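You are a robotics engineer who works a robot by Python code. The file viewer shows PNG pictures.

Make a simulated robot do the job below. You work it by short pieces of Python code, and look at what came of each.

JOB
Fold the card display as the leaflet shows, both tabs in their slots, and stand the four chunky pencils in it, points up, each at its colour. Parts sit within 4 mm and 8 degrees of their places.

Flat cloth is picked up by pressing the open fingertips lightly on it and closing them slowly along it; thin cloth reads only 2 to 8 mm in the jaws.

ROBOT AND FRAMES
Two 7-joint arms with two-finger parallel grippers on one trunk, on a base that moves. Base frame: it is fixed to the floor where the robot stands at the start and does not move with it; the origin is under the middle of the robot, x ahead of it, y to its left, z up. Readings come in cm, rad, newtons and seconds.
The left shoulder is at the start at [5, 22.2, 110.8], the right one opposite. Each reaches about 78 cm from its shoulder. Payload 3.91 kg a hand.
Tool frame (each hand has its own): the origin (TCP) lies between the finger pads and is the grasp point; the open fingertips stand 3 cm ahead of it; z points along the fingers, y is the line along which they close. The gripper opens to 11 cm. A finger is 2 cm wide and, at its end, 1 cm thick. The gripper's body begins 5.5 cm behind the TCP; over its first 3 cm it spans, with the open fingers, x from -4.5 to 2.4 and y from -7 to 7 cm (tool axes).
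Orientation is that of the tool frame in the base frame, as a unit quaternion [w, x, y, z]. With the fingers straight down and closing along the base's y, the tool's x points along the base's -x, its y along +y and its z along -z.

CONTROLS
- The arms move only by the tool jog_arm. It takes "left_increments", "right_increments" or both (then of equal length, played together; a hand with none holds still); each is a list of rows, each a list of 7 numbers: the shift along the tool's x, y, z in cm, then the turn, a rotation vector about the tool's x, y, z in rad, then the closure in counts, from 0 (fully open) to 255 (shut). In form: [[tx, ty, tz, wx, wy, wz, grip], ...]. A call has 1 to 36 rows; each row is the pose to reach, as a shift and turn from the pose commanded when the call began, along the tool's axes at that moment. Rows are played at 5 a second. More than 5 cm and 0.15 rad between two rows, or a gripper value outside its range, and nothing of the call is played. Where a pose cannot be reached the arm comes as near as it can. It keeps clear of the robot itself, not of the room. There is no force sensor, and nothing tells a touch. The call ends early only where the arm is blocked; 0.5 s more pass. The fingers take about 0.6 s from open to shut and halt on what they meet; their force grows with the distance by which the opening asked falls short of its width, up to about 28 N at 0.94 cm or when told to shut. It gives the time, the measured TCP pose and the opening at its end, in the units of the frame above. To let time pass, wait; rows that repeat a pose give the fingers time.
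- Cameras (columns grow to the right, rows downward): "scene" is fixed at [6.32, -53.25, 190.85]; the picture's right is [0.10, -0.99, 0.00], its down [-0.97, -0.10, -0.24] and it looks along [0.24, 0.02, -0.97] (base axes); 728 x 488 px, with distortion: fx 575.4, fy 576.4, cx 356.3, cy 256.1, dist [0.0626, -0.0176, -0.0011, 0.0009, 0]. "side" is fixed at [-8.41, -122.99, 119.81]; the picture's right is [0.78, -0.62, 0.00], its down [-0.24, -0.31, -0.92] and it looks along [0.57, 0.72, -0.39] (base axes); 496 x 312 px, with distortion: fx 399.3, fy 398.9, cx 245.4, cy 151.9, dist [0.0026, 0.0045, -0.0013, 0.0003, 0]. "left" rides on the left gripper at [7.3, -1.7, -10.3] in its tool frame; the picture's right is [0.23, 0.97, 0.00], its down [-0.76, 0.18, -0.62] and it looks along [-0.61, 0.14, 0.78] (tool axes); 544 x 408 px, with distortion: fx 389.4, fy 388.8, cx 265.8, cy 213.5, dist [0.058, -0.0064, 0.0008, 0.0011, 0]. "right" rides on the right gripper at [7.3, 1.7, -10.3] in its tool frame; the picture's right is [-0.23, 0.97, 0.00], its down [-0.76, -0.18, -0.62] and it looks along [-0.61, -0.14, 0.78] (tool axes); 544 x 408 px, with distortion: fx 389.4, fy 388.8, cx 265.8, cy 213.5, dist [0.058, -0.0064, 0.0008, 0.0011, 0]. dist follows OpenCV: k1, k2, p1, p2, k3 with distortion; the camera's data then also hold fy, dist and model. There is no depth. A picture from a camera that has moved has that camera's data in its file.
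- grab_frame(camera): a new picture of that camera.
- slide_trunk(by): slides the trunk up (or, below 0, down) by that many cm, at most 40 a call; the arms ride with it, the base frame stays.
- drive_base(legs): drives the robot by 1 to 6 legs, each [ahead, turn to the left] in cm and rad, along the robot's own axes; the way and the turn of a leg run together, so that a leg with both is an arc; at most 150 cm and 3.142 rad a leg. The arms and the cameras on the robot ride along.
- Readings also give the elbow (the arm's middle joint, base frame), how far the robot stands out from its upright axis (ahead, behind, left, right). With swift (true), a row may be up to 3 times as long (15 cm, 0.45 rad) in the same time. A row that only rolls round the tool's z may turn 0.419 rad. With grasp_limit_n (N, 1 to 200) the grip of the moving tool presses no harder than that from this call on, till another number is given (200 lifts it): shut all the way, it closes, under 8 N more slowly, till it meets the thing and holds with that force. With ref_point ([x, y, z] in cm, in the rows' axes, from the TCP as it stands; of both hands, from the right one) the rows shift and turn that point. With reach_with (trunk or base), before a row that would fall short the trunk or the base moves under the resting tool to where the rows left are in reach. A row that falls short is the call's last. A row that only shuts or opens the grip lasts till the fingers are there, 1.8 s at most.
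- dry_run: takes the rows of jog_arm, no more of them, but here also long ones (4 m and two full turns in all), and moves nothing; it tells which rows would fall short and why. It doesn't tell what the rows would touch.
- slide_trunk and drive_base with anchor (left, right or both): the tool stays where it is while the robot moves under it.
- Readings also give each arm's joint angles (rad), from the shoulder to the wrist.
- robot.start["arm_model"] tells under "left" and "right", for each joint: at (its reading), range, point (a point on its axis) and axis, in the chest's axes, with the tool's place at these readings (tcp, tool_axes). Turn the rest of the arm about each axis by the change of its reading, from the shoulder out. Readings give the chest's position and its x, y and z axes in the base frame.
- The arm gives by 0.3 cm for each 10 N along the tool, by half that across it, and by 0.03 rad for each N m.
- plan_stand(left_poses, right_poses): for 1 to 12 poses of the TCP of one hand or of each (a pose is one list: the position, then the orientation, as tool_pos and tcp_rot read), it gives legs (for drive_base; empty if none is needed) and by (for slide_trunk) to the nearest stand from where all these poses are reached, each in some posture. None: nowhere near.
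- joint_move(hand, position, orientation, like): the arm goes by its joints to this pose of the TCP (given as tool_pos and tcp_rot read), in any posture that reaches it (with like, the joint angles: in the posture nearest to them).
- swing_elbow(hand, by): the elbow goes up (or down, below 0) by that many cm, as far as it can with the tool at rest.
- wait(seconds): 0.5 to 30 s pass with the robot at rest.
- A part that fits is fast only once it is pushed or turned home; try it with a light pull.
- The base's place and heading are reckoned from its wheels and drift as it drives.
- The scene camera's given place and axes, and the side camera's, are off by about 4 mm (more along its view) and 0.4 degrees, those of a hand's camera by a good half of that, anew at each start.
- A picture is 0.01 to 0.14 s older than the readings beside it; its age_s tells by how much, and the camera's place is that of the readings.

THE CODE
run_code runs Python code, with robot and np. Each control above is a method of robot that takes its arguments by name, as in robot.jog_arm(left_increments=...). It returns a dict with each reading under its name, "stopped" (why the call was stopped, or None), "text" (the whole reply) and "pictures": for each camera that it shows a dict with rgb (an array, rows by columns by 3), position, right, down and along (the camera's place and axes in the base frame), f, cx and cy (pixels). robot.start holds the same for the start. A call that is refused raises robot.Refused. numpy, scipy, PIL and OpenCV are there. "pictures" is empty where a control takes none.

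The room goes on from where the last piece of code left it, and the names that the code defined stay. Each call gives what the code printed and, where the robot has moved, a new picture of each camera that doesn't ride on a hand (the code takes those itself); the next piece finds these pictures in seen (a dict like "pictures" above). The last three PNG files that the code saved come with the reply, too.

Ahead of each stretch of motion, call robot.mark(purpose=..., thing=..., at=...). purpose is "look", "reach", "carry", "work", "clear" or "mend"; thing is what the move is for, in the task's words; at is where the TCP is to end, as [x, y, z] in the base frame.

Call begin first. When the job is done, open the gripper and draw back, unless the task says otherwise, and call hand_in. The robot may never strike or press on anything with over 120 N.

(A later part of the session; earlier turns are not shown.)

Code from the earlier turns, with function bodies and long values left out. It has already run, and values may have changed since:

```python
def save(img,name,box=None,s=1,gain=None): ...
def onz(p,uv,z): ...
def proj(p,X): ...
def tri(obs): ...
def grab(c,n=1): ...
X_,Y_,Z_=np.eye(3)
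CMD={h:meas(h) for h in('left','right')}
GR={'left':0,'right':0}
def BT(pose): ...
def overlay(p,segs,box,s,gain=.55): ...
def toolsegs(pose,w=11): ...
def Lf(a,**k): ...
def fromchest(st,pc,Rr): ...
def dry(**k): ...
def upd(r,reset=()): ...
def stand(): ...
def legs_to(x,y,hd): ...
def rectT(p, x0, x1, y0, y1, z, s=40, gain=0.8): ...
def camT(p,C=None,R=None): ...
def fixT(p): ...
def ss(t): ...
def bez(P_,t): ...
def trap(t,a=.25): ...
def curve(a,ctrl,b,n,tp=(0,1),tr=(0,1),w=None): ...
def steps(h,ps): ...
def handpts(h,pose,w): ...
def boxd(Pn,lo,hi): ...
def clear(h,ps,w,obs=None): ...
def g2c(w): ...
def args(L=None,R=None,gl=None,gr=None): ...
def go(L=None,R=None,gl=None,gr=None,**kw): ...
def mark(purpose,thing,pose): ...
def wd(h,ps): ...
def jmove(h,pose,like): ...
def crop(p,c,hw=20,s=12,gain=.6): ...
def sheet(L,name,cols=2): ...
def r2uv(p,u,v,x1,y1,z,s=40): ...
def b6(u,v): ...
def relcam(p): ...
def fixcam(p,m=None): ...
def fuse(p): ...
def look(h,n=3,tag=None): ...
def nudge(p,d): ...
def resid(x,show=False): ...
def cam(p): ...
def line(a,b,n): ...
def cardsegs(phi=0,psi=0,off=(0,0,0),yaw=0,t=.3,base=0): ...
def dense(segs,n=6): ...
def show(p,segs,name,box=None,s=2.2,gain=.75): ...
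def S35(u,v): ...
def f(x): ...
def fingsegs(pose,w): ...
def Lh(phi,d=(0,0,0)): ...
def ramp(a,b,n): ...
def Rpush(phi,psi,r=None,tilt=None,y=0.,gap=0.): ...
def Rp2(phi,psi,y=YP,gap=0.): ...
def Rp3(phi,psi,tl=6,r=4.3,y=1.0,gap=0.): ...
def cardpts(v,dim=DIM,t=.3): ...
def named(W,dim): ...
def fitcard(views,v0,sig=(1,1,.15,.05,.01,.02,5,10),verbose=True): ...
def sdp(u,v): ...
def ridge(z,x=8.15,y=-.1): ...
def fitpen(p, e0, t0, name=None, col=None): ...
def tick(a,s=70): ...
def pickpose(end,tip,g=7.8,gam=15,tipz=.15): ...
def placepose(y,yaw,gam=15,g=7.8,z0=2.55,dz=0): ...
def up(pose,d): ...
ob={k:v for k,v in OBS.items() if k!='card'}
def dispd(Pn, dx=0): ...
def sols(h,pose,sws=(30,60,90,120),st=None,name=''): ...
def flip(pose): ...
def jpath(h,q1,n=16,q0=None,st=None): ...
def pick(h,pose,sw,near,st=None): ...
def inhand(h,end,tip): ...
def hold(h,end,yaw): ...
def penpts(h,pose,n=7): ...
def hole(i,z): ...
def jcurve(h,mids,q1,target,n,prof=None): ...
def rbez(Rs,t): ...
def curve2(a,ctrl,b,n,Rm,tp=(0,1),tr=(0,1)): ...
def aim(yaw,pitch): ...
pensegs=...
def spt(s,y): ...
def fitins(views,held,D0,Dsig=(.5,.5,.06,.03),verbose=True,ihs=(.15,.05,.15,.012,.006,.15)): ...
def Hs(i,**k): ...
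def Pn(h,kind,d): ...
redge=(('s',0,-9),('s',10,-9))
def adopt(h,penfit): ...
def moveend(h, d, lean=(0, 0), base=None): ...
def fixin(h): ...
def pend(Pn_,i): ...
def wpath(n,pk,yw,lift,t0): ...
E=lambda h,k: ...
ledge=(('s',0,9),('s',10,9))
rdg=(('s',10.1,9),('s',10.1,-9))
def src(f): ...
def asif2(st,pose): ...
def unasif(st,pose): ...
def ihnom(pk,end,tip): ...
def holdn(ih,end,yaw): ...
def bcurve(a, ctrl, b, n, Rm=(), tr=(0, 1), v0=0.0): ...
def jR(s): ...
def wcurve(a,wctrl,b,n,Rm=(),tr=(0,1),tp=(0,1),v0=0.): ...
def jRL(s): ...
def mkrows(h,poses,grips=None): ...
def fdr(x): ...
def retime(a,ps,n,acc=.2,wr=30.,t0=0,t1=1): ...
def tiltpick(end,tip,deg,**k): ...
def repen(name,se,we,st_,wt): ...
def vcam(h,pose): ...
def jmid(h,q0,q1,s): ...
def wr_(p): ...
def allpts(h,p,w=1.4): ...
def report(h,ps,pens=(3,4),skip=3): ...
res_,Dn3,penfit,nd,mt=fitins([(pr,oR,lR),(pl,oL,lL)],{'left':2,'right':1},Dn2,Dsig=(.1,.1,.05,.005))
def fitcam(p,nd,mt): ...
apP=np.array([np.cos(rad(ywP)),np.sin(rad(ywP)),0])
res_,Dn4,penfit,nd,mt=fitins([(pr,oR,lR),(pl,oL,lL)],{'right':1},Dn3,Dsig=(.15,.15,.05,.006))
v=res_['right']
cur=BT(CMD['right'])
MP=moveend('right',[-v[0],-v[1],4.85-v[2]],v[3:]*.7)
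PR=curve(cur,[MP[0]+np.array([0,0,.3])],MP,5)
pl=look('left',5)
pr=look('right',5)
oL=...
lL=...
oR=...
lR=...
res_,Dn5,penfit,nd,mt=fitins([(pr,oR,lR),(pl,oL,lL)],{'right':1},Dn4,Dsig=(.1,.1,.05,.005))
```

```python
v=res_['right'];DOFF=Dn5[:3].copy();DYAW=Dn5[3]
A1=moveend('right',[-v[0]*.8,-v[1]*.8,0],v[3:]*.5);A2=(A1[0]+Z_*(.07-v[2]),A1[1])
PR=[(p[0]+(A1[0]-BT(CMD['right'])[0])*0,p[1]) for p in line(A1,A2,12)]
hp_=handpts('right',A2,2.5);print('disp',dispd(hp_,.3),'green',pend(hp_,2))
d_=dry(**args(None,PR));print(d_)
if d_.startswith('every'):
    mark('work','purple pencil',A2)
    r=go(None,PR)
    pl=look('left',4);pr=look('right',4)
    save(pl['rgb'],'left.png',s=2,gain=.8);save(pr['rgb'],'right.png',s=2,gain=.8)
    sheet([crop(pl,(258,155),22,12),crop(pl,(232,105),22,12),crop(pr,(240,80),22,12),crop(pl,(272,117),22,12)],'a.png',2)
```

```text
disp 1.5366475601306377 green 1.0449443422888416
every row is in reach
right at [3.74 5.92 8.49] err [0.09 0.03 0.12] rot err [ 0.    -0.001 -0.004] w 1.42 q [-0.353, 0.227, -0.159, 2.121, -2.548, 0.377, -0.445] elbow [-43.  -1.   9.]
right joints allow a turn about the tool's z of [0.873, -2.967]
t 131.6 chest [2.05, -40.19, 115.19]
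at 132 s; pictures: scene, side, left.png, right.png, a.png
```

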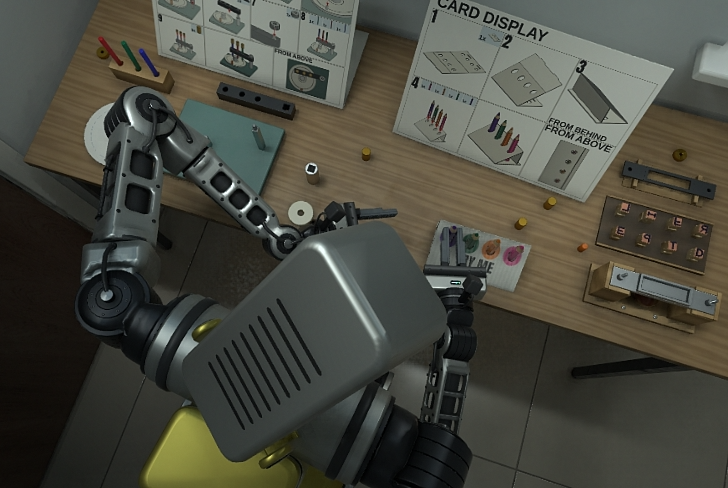

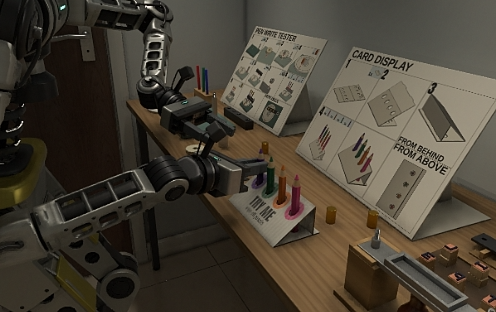

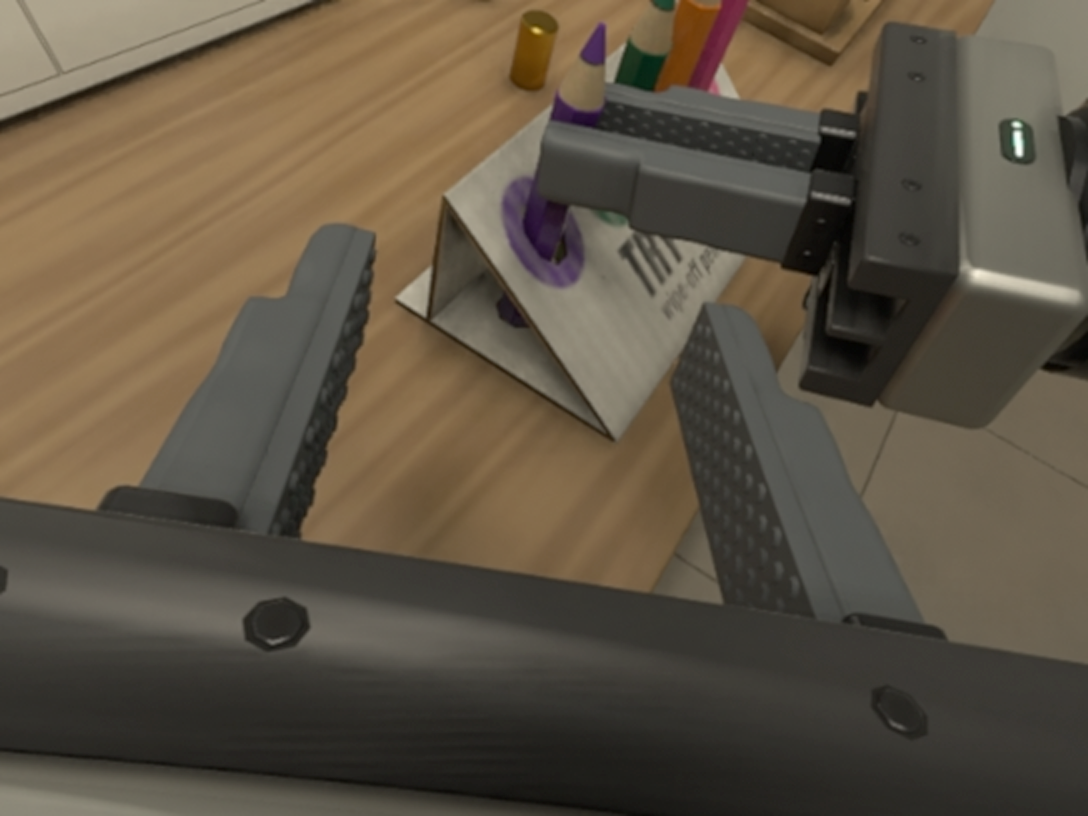

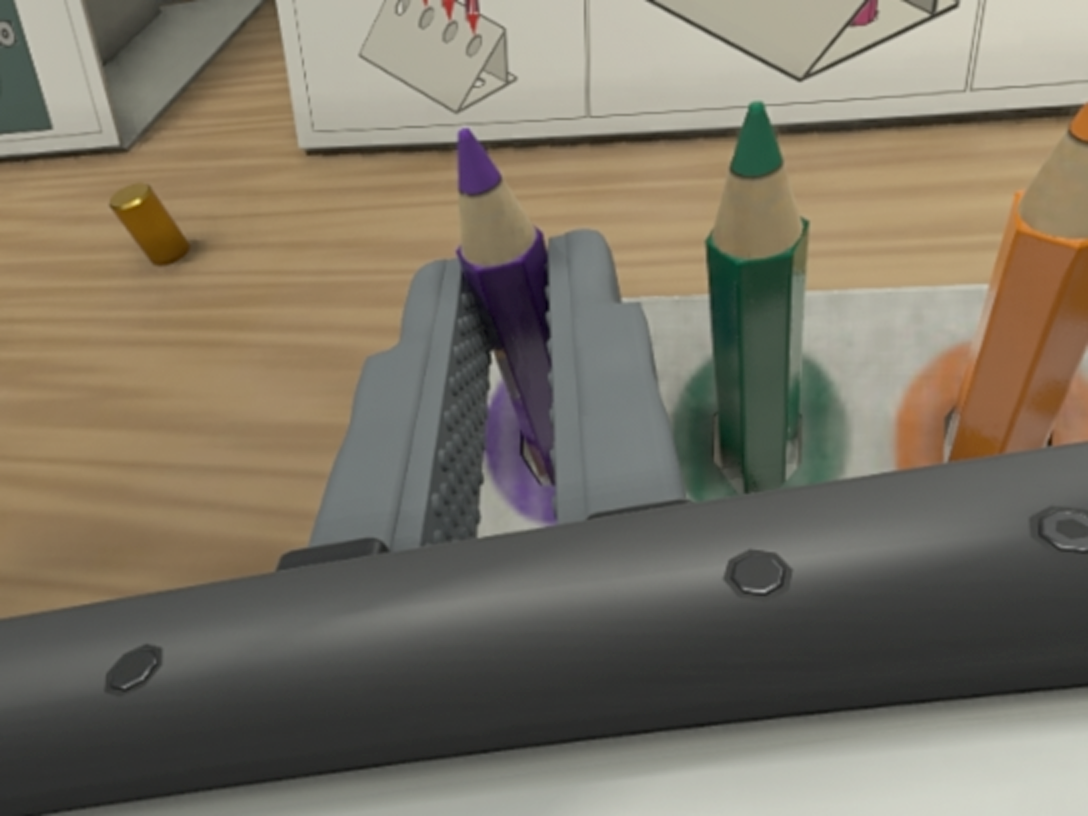

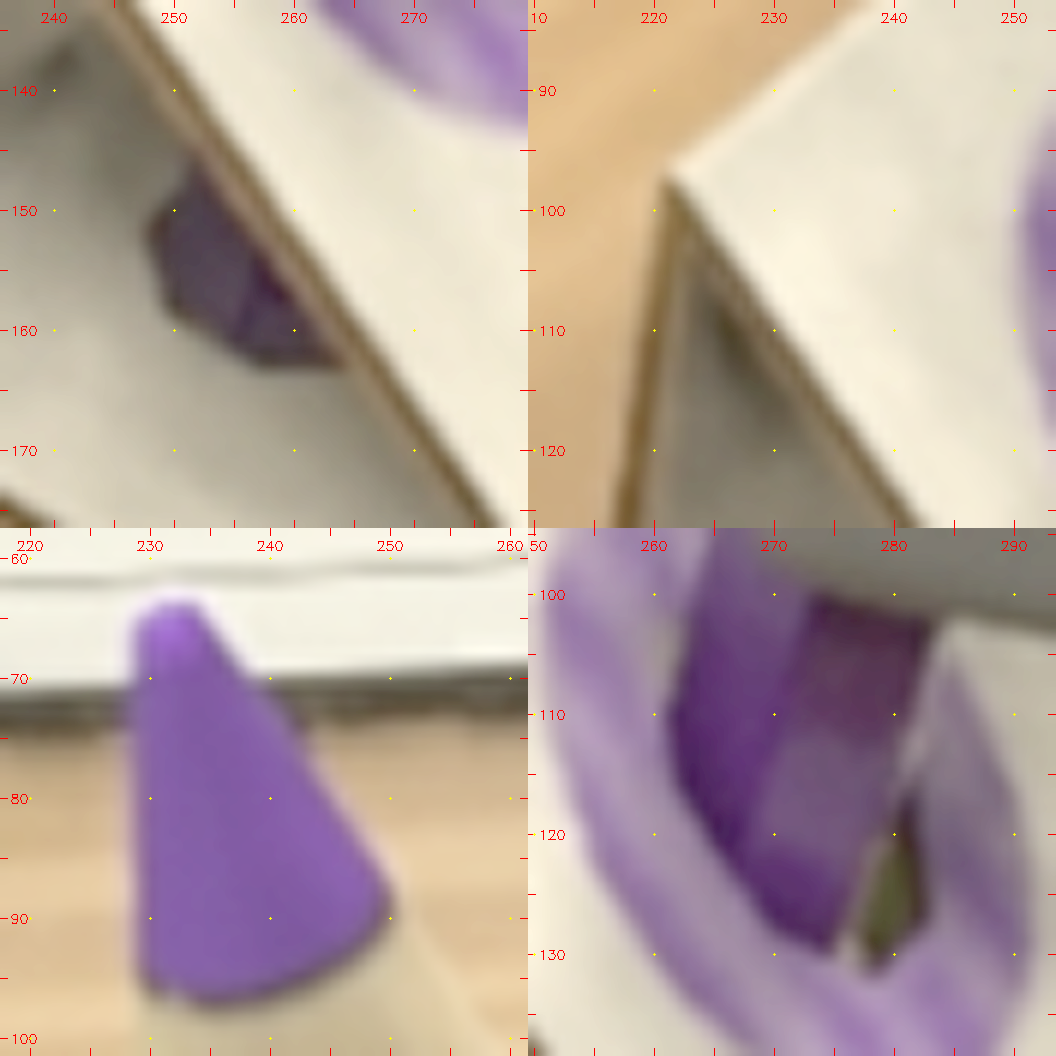

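```python
Lc=BT(CMD['left']);Rc0=BT(CMD['right'])
rel=[(Rc0[0]-d*apP+z_*Z_,Rc0[1]) for d,z_ in ((0,0),(.4,0),(1.5,0.05),(2.9,.2),(4.3,.45))]
FR=(np.array([-7,-10,12.5]),aim(26,12));FL=(np.array([-2,25,13.]),aim(-58,10))
PR=rel+bcurve(rel[-1],[rel[-1][0]-4.5*apP+.7*Z_],FR,12,v0=.7)
PL=curve(Lc,[],FL,len(PR),tp=(.15,1),tr=(.15,1))
gr=[g2c(2.4)]*7+list(np.linspace(g2c(2.4),0,len(PR)-7));gl=list(np.r_[[GR['left']]*5,np.linspace(GR['left'],0,len(PL)-5)])
wr2=[11*(1-g/255) for g in gr];wl=[11*(1-g/255) for g in gl]
print(steps('right',PR),wd('right',PR),wd('left',PL),[round(float(min(pend(handpts('right',p,w),i) for i in (1,2,3,4))),1) for p,w in zip(PR,wr2)],round(min(dispd(handpts('right',p,w),.3) for p,w in zip(PR,wr2)),2))
print({k:float(v) for k,v in clear('right',PR[8:],11,ob).items() if v<10},{k:float(v) for k,v in clear('left',PL,11,ob).items() if v<10})
d_=dry(**args(PL,PR,gl,gr));print(d_)
if d_.startswith('every'):
    mark('clear','purple pencil',FR)
    r=go(PL,PR,gl,gr)
    pl=look('left',5);pr=look('right',5)
    save(pl['rgb'],'left.png',s=2,gain=.8);save(pr['rgb'],'right.png',s=2,gain=.8)
```

```text
(np.float64(1.87), np.float64(0.022)) (np.float64(27.9), np.float64(32.1)) (np.float64(26.5), np.float64(30.5)) [0.4, 0.4, 0.7, 1.5, 2.4, 3.3, 4.1, 5.1, 5.8, 6.2, 6.7, 6.9, 7.5, 8.4, 9.3, 9.9, 10.3] 1.54
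{'table': 8.42, 'fixture': 7.79} {'table': 9.3, 'nut': 7.88, 'sleeve': 9.69}
right hand would fall short: row 17 (row 17: joint 1, 5 at its end (1 is at the shoulder); short by 0.4 cm and 0.0 rad; another posture of the arm reaches the last pose; with reach_with the robot looks for a place from which the rows are in reach)
at 132 s; pictures: scene, side
```

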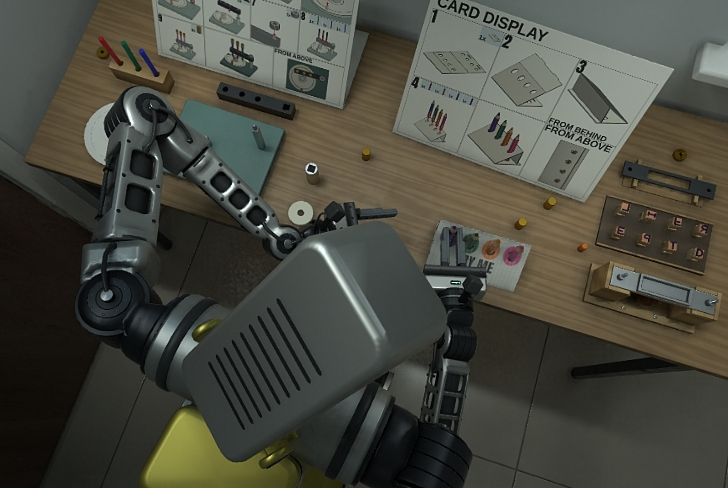

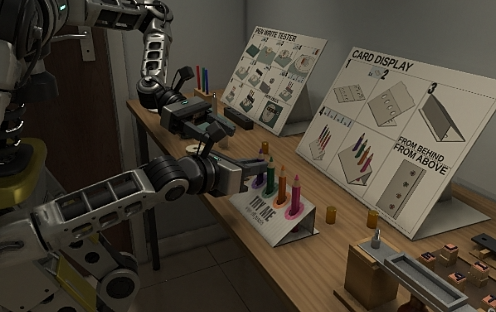

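```python
FR=(np.array([-6.3,-9,13.]),aim(31,17))
PR=rel+bcurve(rel[-1],[rel[-1][0]-4.5*apP+.7*Z_],FR,12,v0=.7)
print(steps('right',PR),wd('right',PR),[round(float(min(pend(handpts('right',p,w),i) for i in (1,2,3,4))),1) for p,w in zip(PR,wr2)],round(min(dispd(handpts('right',p,w),.3) for p,w in zip(PR,wr2)),2))
print({k:float(v) for k,v in clear('right',PR[8:],11,ob).items() if v<10})
d_=dry(**args(PL,PR,gl,gr));print(d_)
if d_.startswith('every'):
    mark('clear','purple pencil',FR)
    r=go(PL,PR,gl,gr)
    pl=look('left',5);pr=look('right',5)
    save(pl['rgb'],'left.png',s=2,gain=.8);save(pr['rgb'],'right.png',s=2,gain=.8)
```

```text
(np.float64(1.75), np.float64(0.034)) (np.float64(27.6), np.float64(32.1)) [0.4, 0.4, 0.7, 1.5, 2.4, 3.3, 4.1, 5.0, 5.7, 5.9, 6.4, 6.3, 6.6, 7.2, 7.9, 8.3, 8.6] 1.54
{'table': 8.45, 'fixture': 8.19}
right hand would fall short: row 15, 16, 17 (row 15: joint 1, 5 at its end (1 is at the shoulder); short by 0.8 cm and 0.017 rad; another posture of the arm reaches the last pose; with reach_with the robot looks for a place from which the rows are in reach)
at 132 s; pictures: scene, side
```

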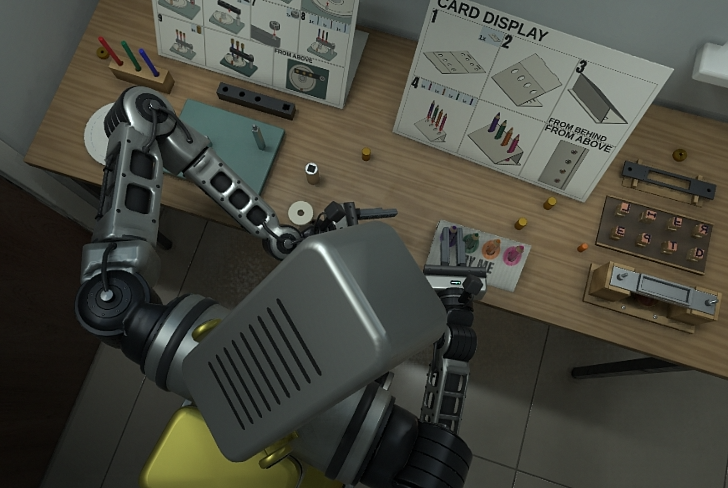

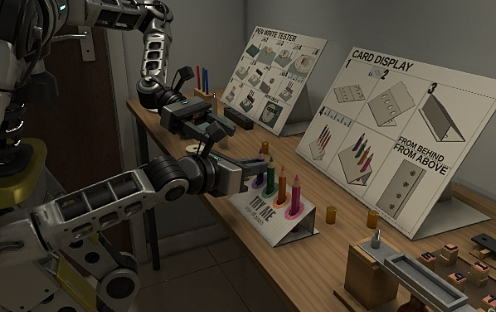

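```python
okk=None
for x_,y_,z_,yw,pt_ in ((-7.5,-8,12,14,14),(-7,-7,11.5,14,16),(-7,-6,11,12,12),(-6.5,-9,12,12,18),(-6,-5,10.5,15,12)):
    FR=(np.array([x_,y_,z_],float),aim(yw,pt_))
    PR=rel+bcurve(rel[-1],[rel[-1][0]-4.5*apP+.7*Z_],FR,12,v0=.7)
    d_=dry(**args(PL,PR,gl,gr));cl_=[round(float(min(pend(handpts('right',p,w),i) for i in (1,2,3,4))),1) for p,w in zip(PR,wr2)]
    print(x_,y_,z_,yw,pt_,wd('right',PR),d_[:90],cl_[5:],round(min(dispd(handpts('right',p,w),.3) for p,w in zip(PR,wr2)),2),clear('right',PR[8:],11,ob)['fixture'])
    if d_.startswith('every'): okk=FR;break
if okk is not None:
    mark('clear','purple pencil',FR)
    r=go(PL,PR,gl,gr)
    pl=look('left',5);pr=look('right',5)
    save(pl['rgb'],'left.png',s=2,gain=.8);save(pr['rgb'],'right.png',s=2,gain=.8)
```

```text
-7.5 -8 12 14 14 (np.float64(26.7), np.float64(32.1)) every row is in reach [3.3, 4.2, 5.2, 6.0, 6.5, 7.3, 7.5, 8.1, 8.9, 9.6, 10.3, 10.6] 1.54 9.41
left at [-1.97 24.96 13.16] err [ 0.03 -0.04  0.16] rot err [ 0.003 -0.     0.003] w 10.97 q [1.213, 0.86, -2.194, 2.344, -0.953, -0.883, -1.201] elbow [-5. 66. 29.]
right at [-7.46 -7.92 12.07] err [0.04 0.08 0.07] rot err [0.002 0.004 0.003] w 11.02 q [-1.073, 0.949, 0.346, 2.302, -2.077, -0.093, -0.274] elbow [-51. -18.  27.]
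left joints allow a turn about the tool's z of [1.92, -6.283]
right joints allow a turn about the tool's z of [3.491, -3.491]
t 135.6 chest [2.05, -40.18, 115.23]
at 136 s; pictures: scene, side, left.png, right.png
```

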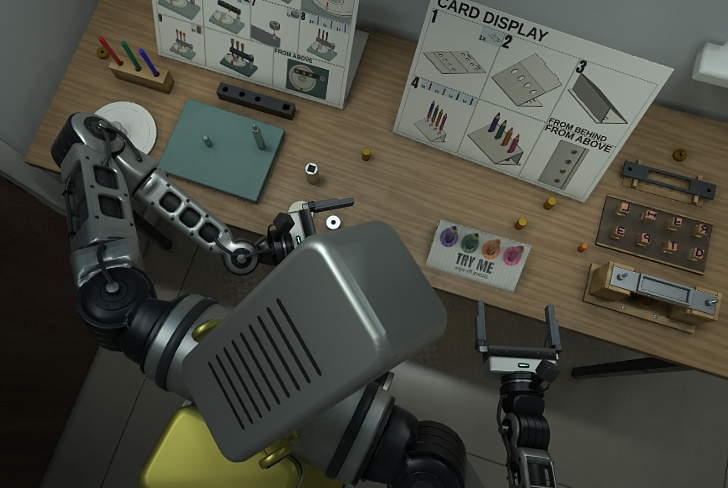

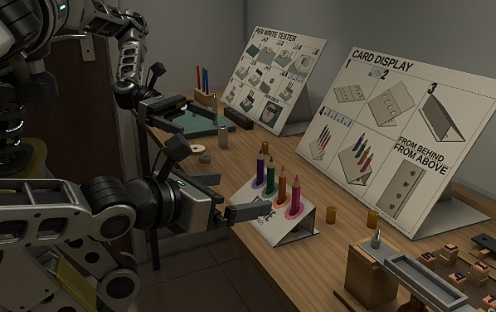

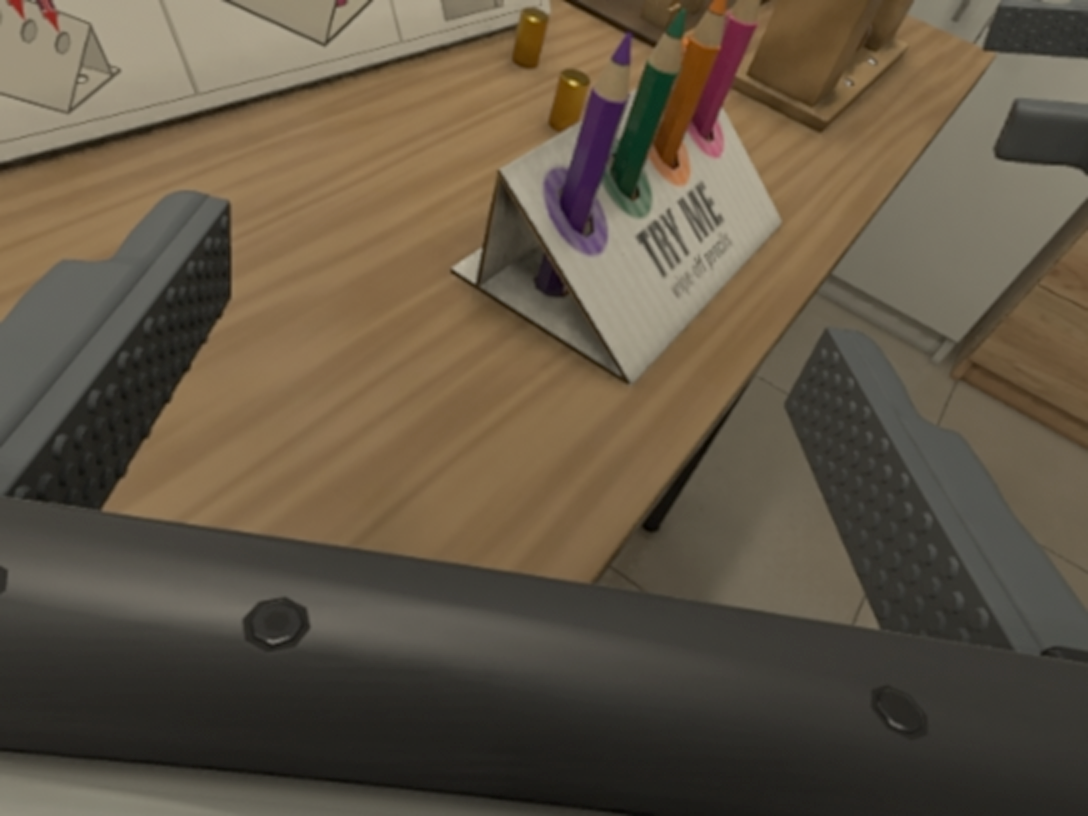

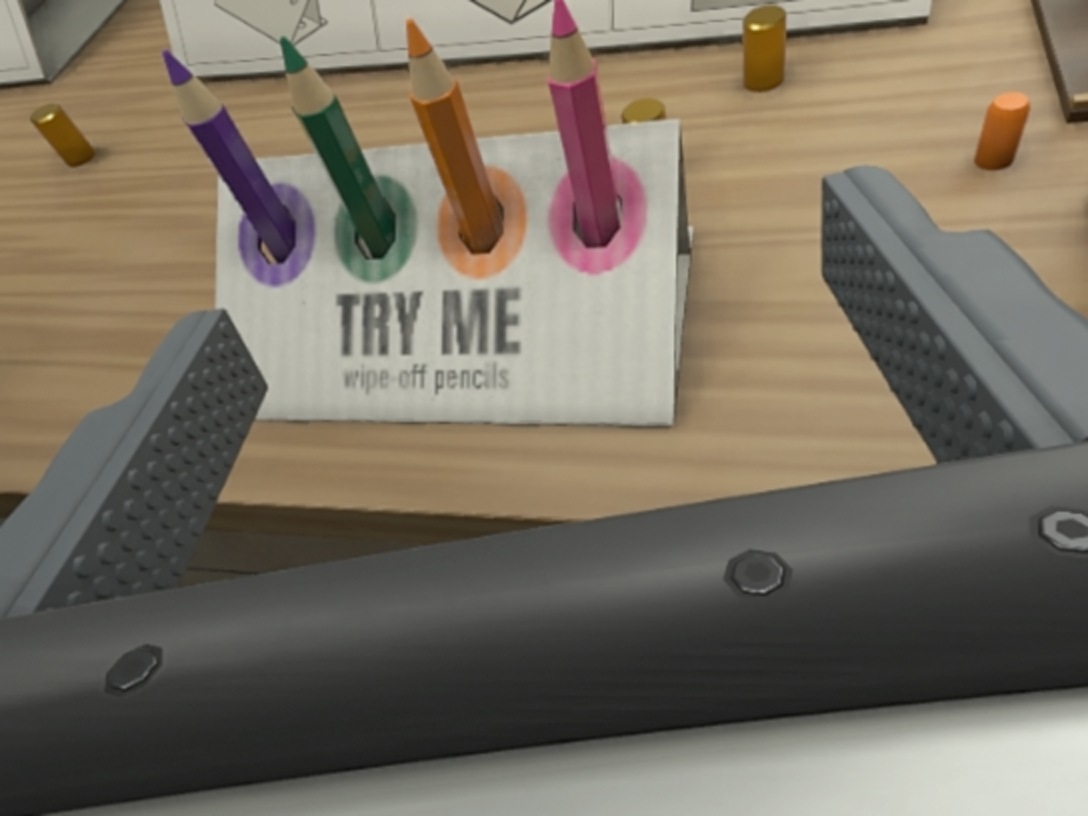

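```python
cl,cr=cam(pl),cam(pr)
print('purple',tri([(cl,(314.3,17.3)),(cr,(83.2,26.2))]));print('green',tri([(cl,(341.5,5)),(cr,(141.8,19.5))]))
print('R only',[onz(cr,uv,11.35).round(2).tolist() for uv in ((83.2,26.2),(141.8,19.5),(204.8,10),(279.3,-.5))])
print([hole(i,0).round(2).tolist() for i in (1,2,3,4)])
s1=grab('scene',4);s2=grab('side',4);s0=robot.start['pictures']['scene']
a=np.vstack([s0['rgb'][:330],s1['rgb'][:330]]);save(a,'a.png',s=1.7,gain=.75)
save(s2['rgb'],'b.png',box=(215,140,345,262),s=8,gain=.7)
sheet([crop(pl,(250,125),32,8),crop(pl,(278,135),32,8),crop(pr,(335,110),32,8),crop(s1,(480,250),32,8)],'c.png',2)
```

```text
purple (array([ 6.048,  6.358, 11.464]), [0.02, 0.02])
green (array([ 5.948,  2.148, 11.479]), [0.02, 0.02])
R only [[6.25, 6.54, 11.35], [6.17, 2.31, 11.35], [6.29, -1.78, 11.35], [6.26, -6.19, 11.35]]
[[6.05, 6.53, -0.06], [6.1, 2.33, -0.06], [6.16, -1.87, -0.06], [6.21, -6.07, -0.06]]
at 136 s; pictures: a.png, b.png, c.png
```

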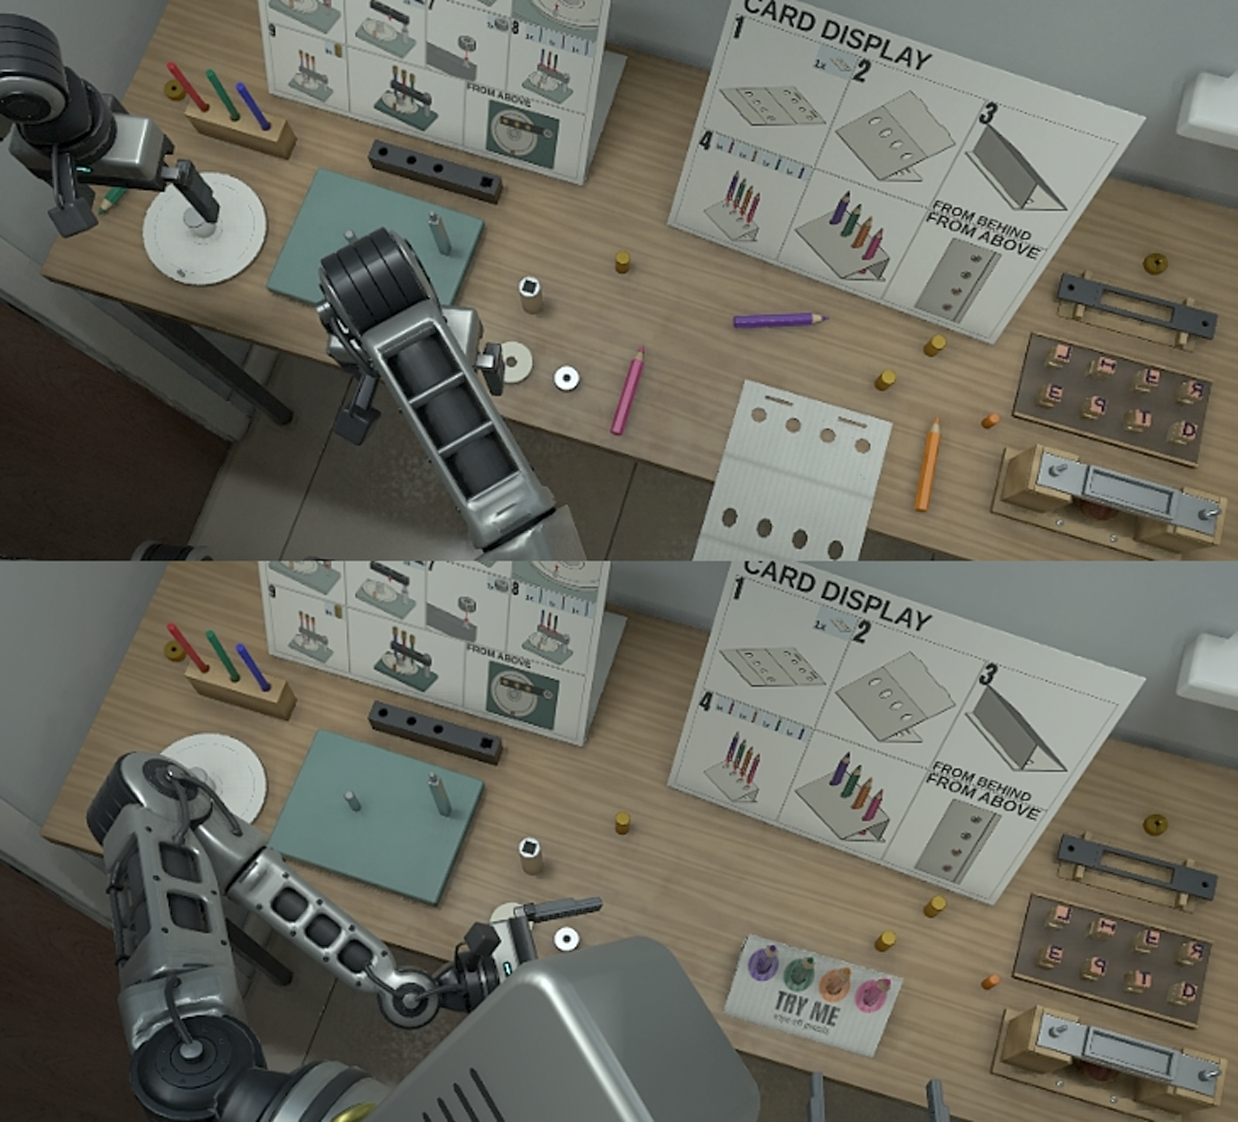

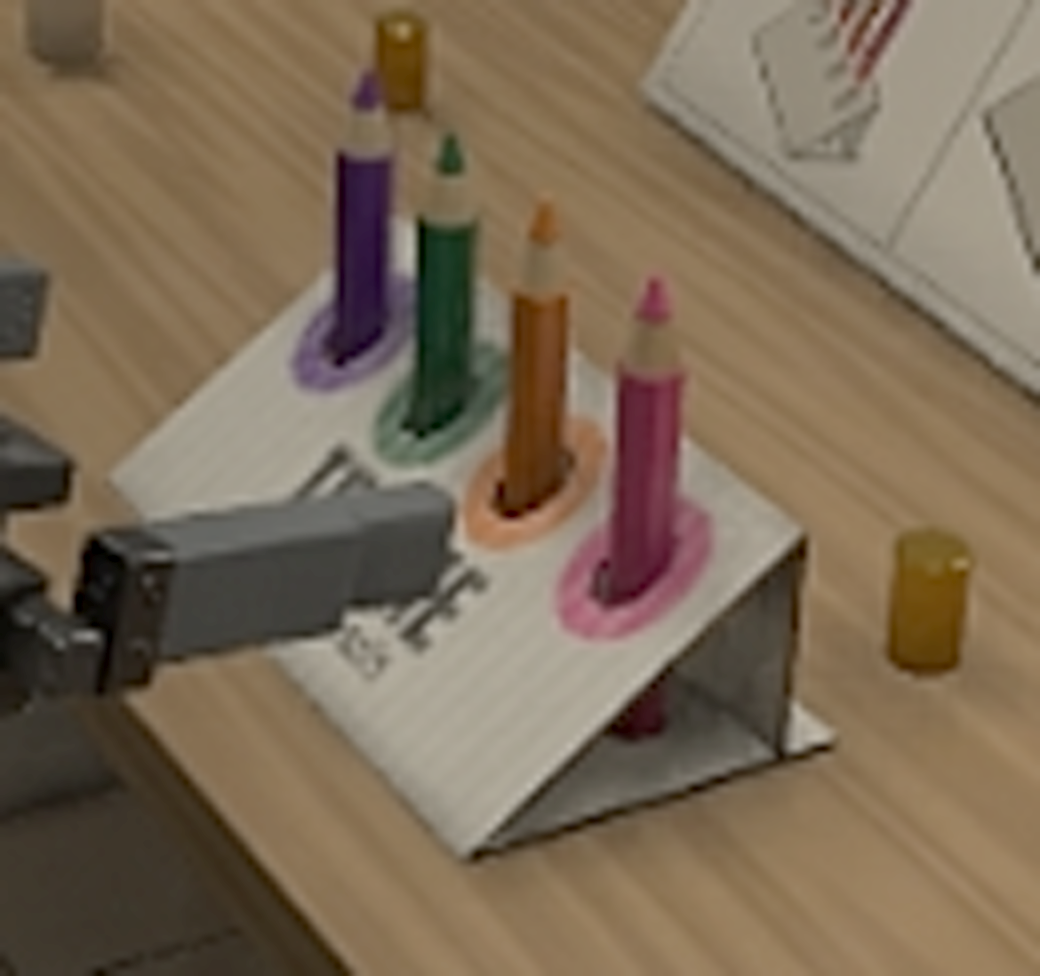

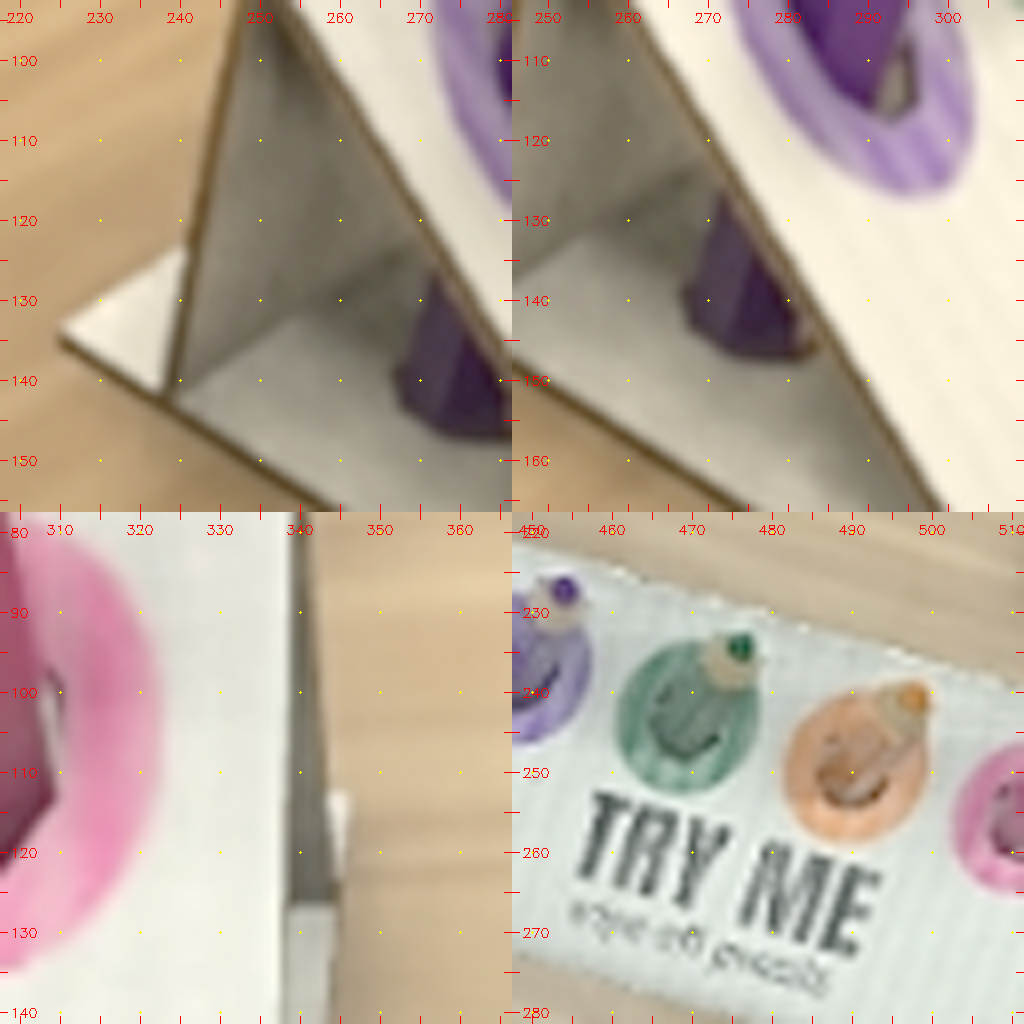

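Request:
hand_in()

```text
Handed in.
```

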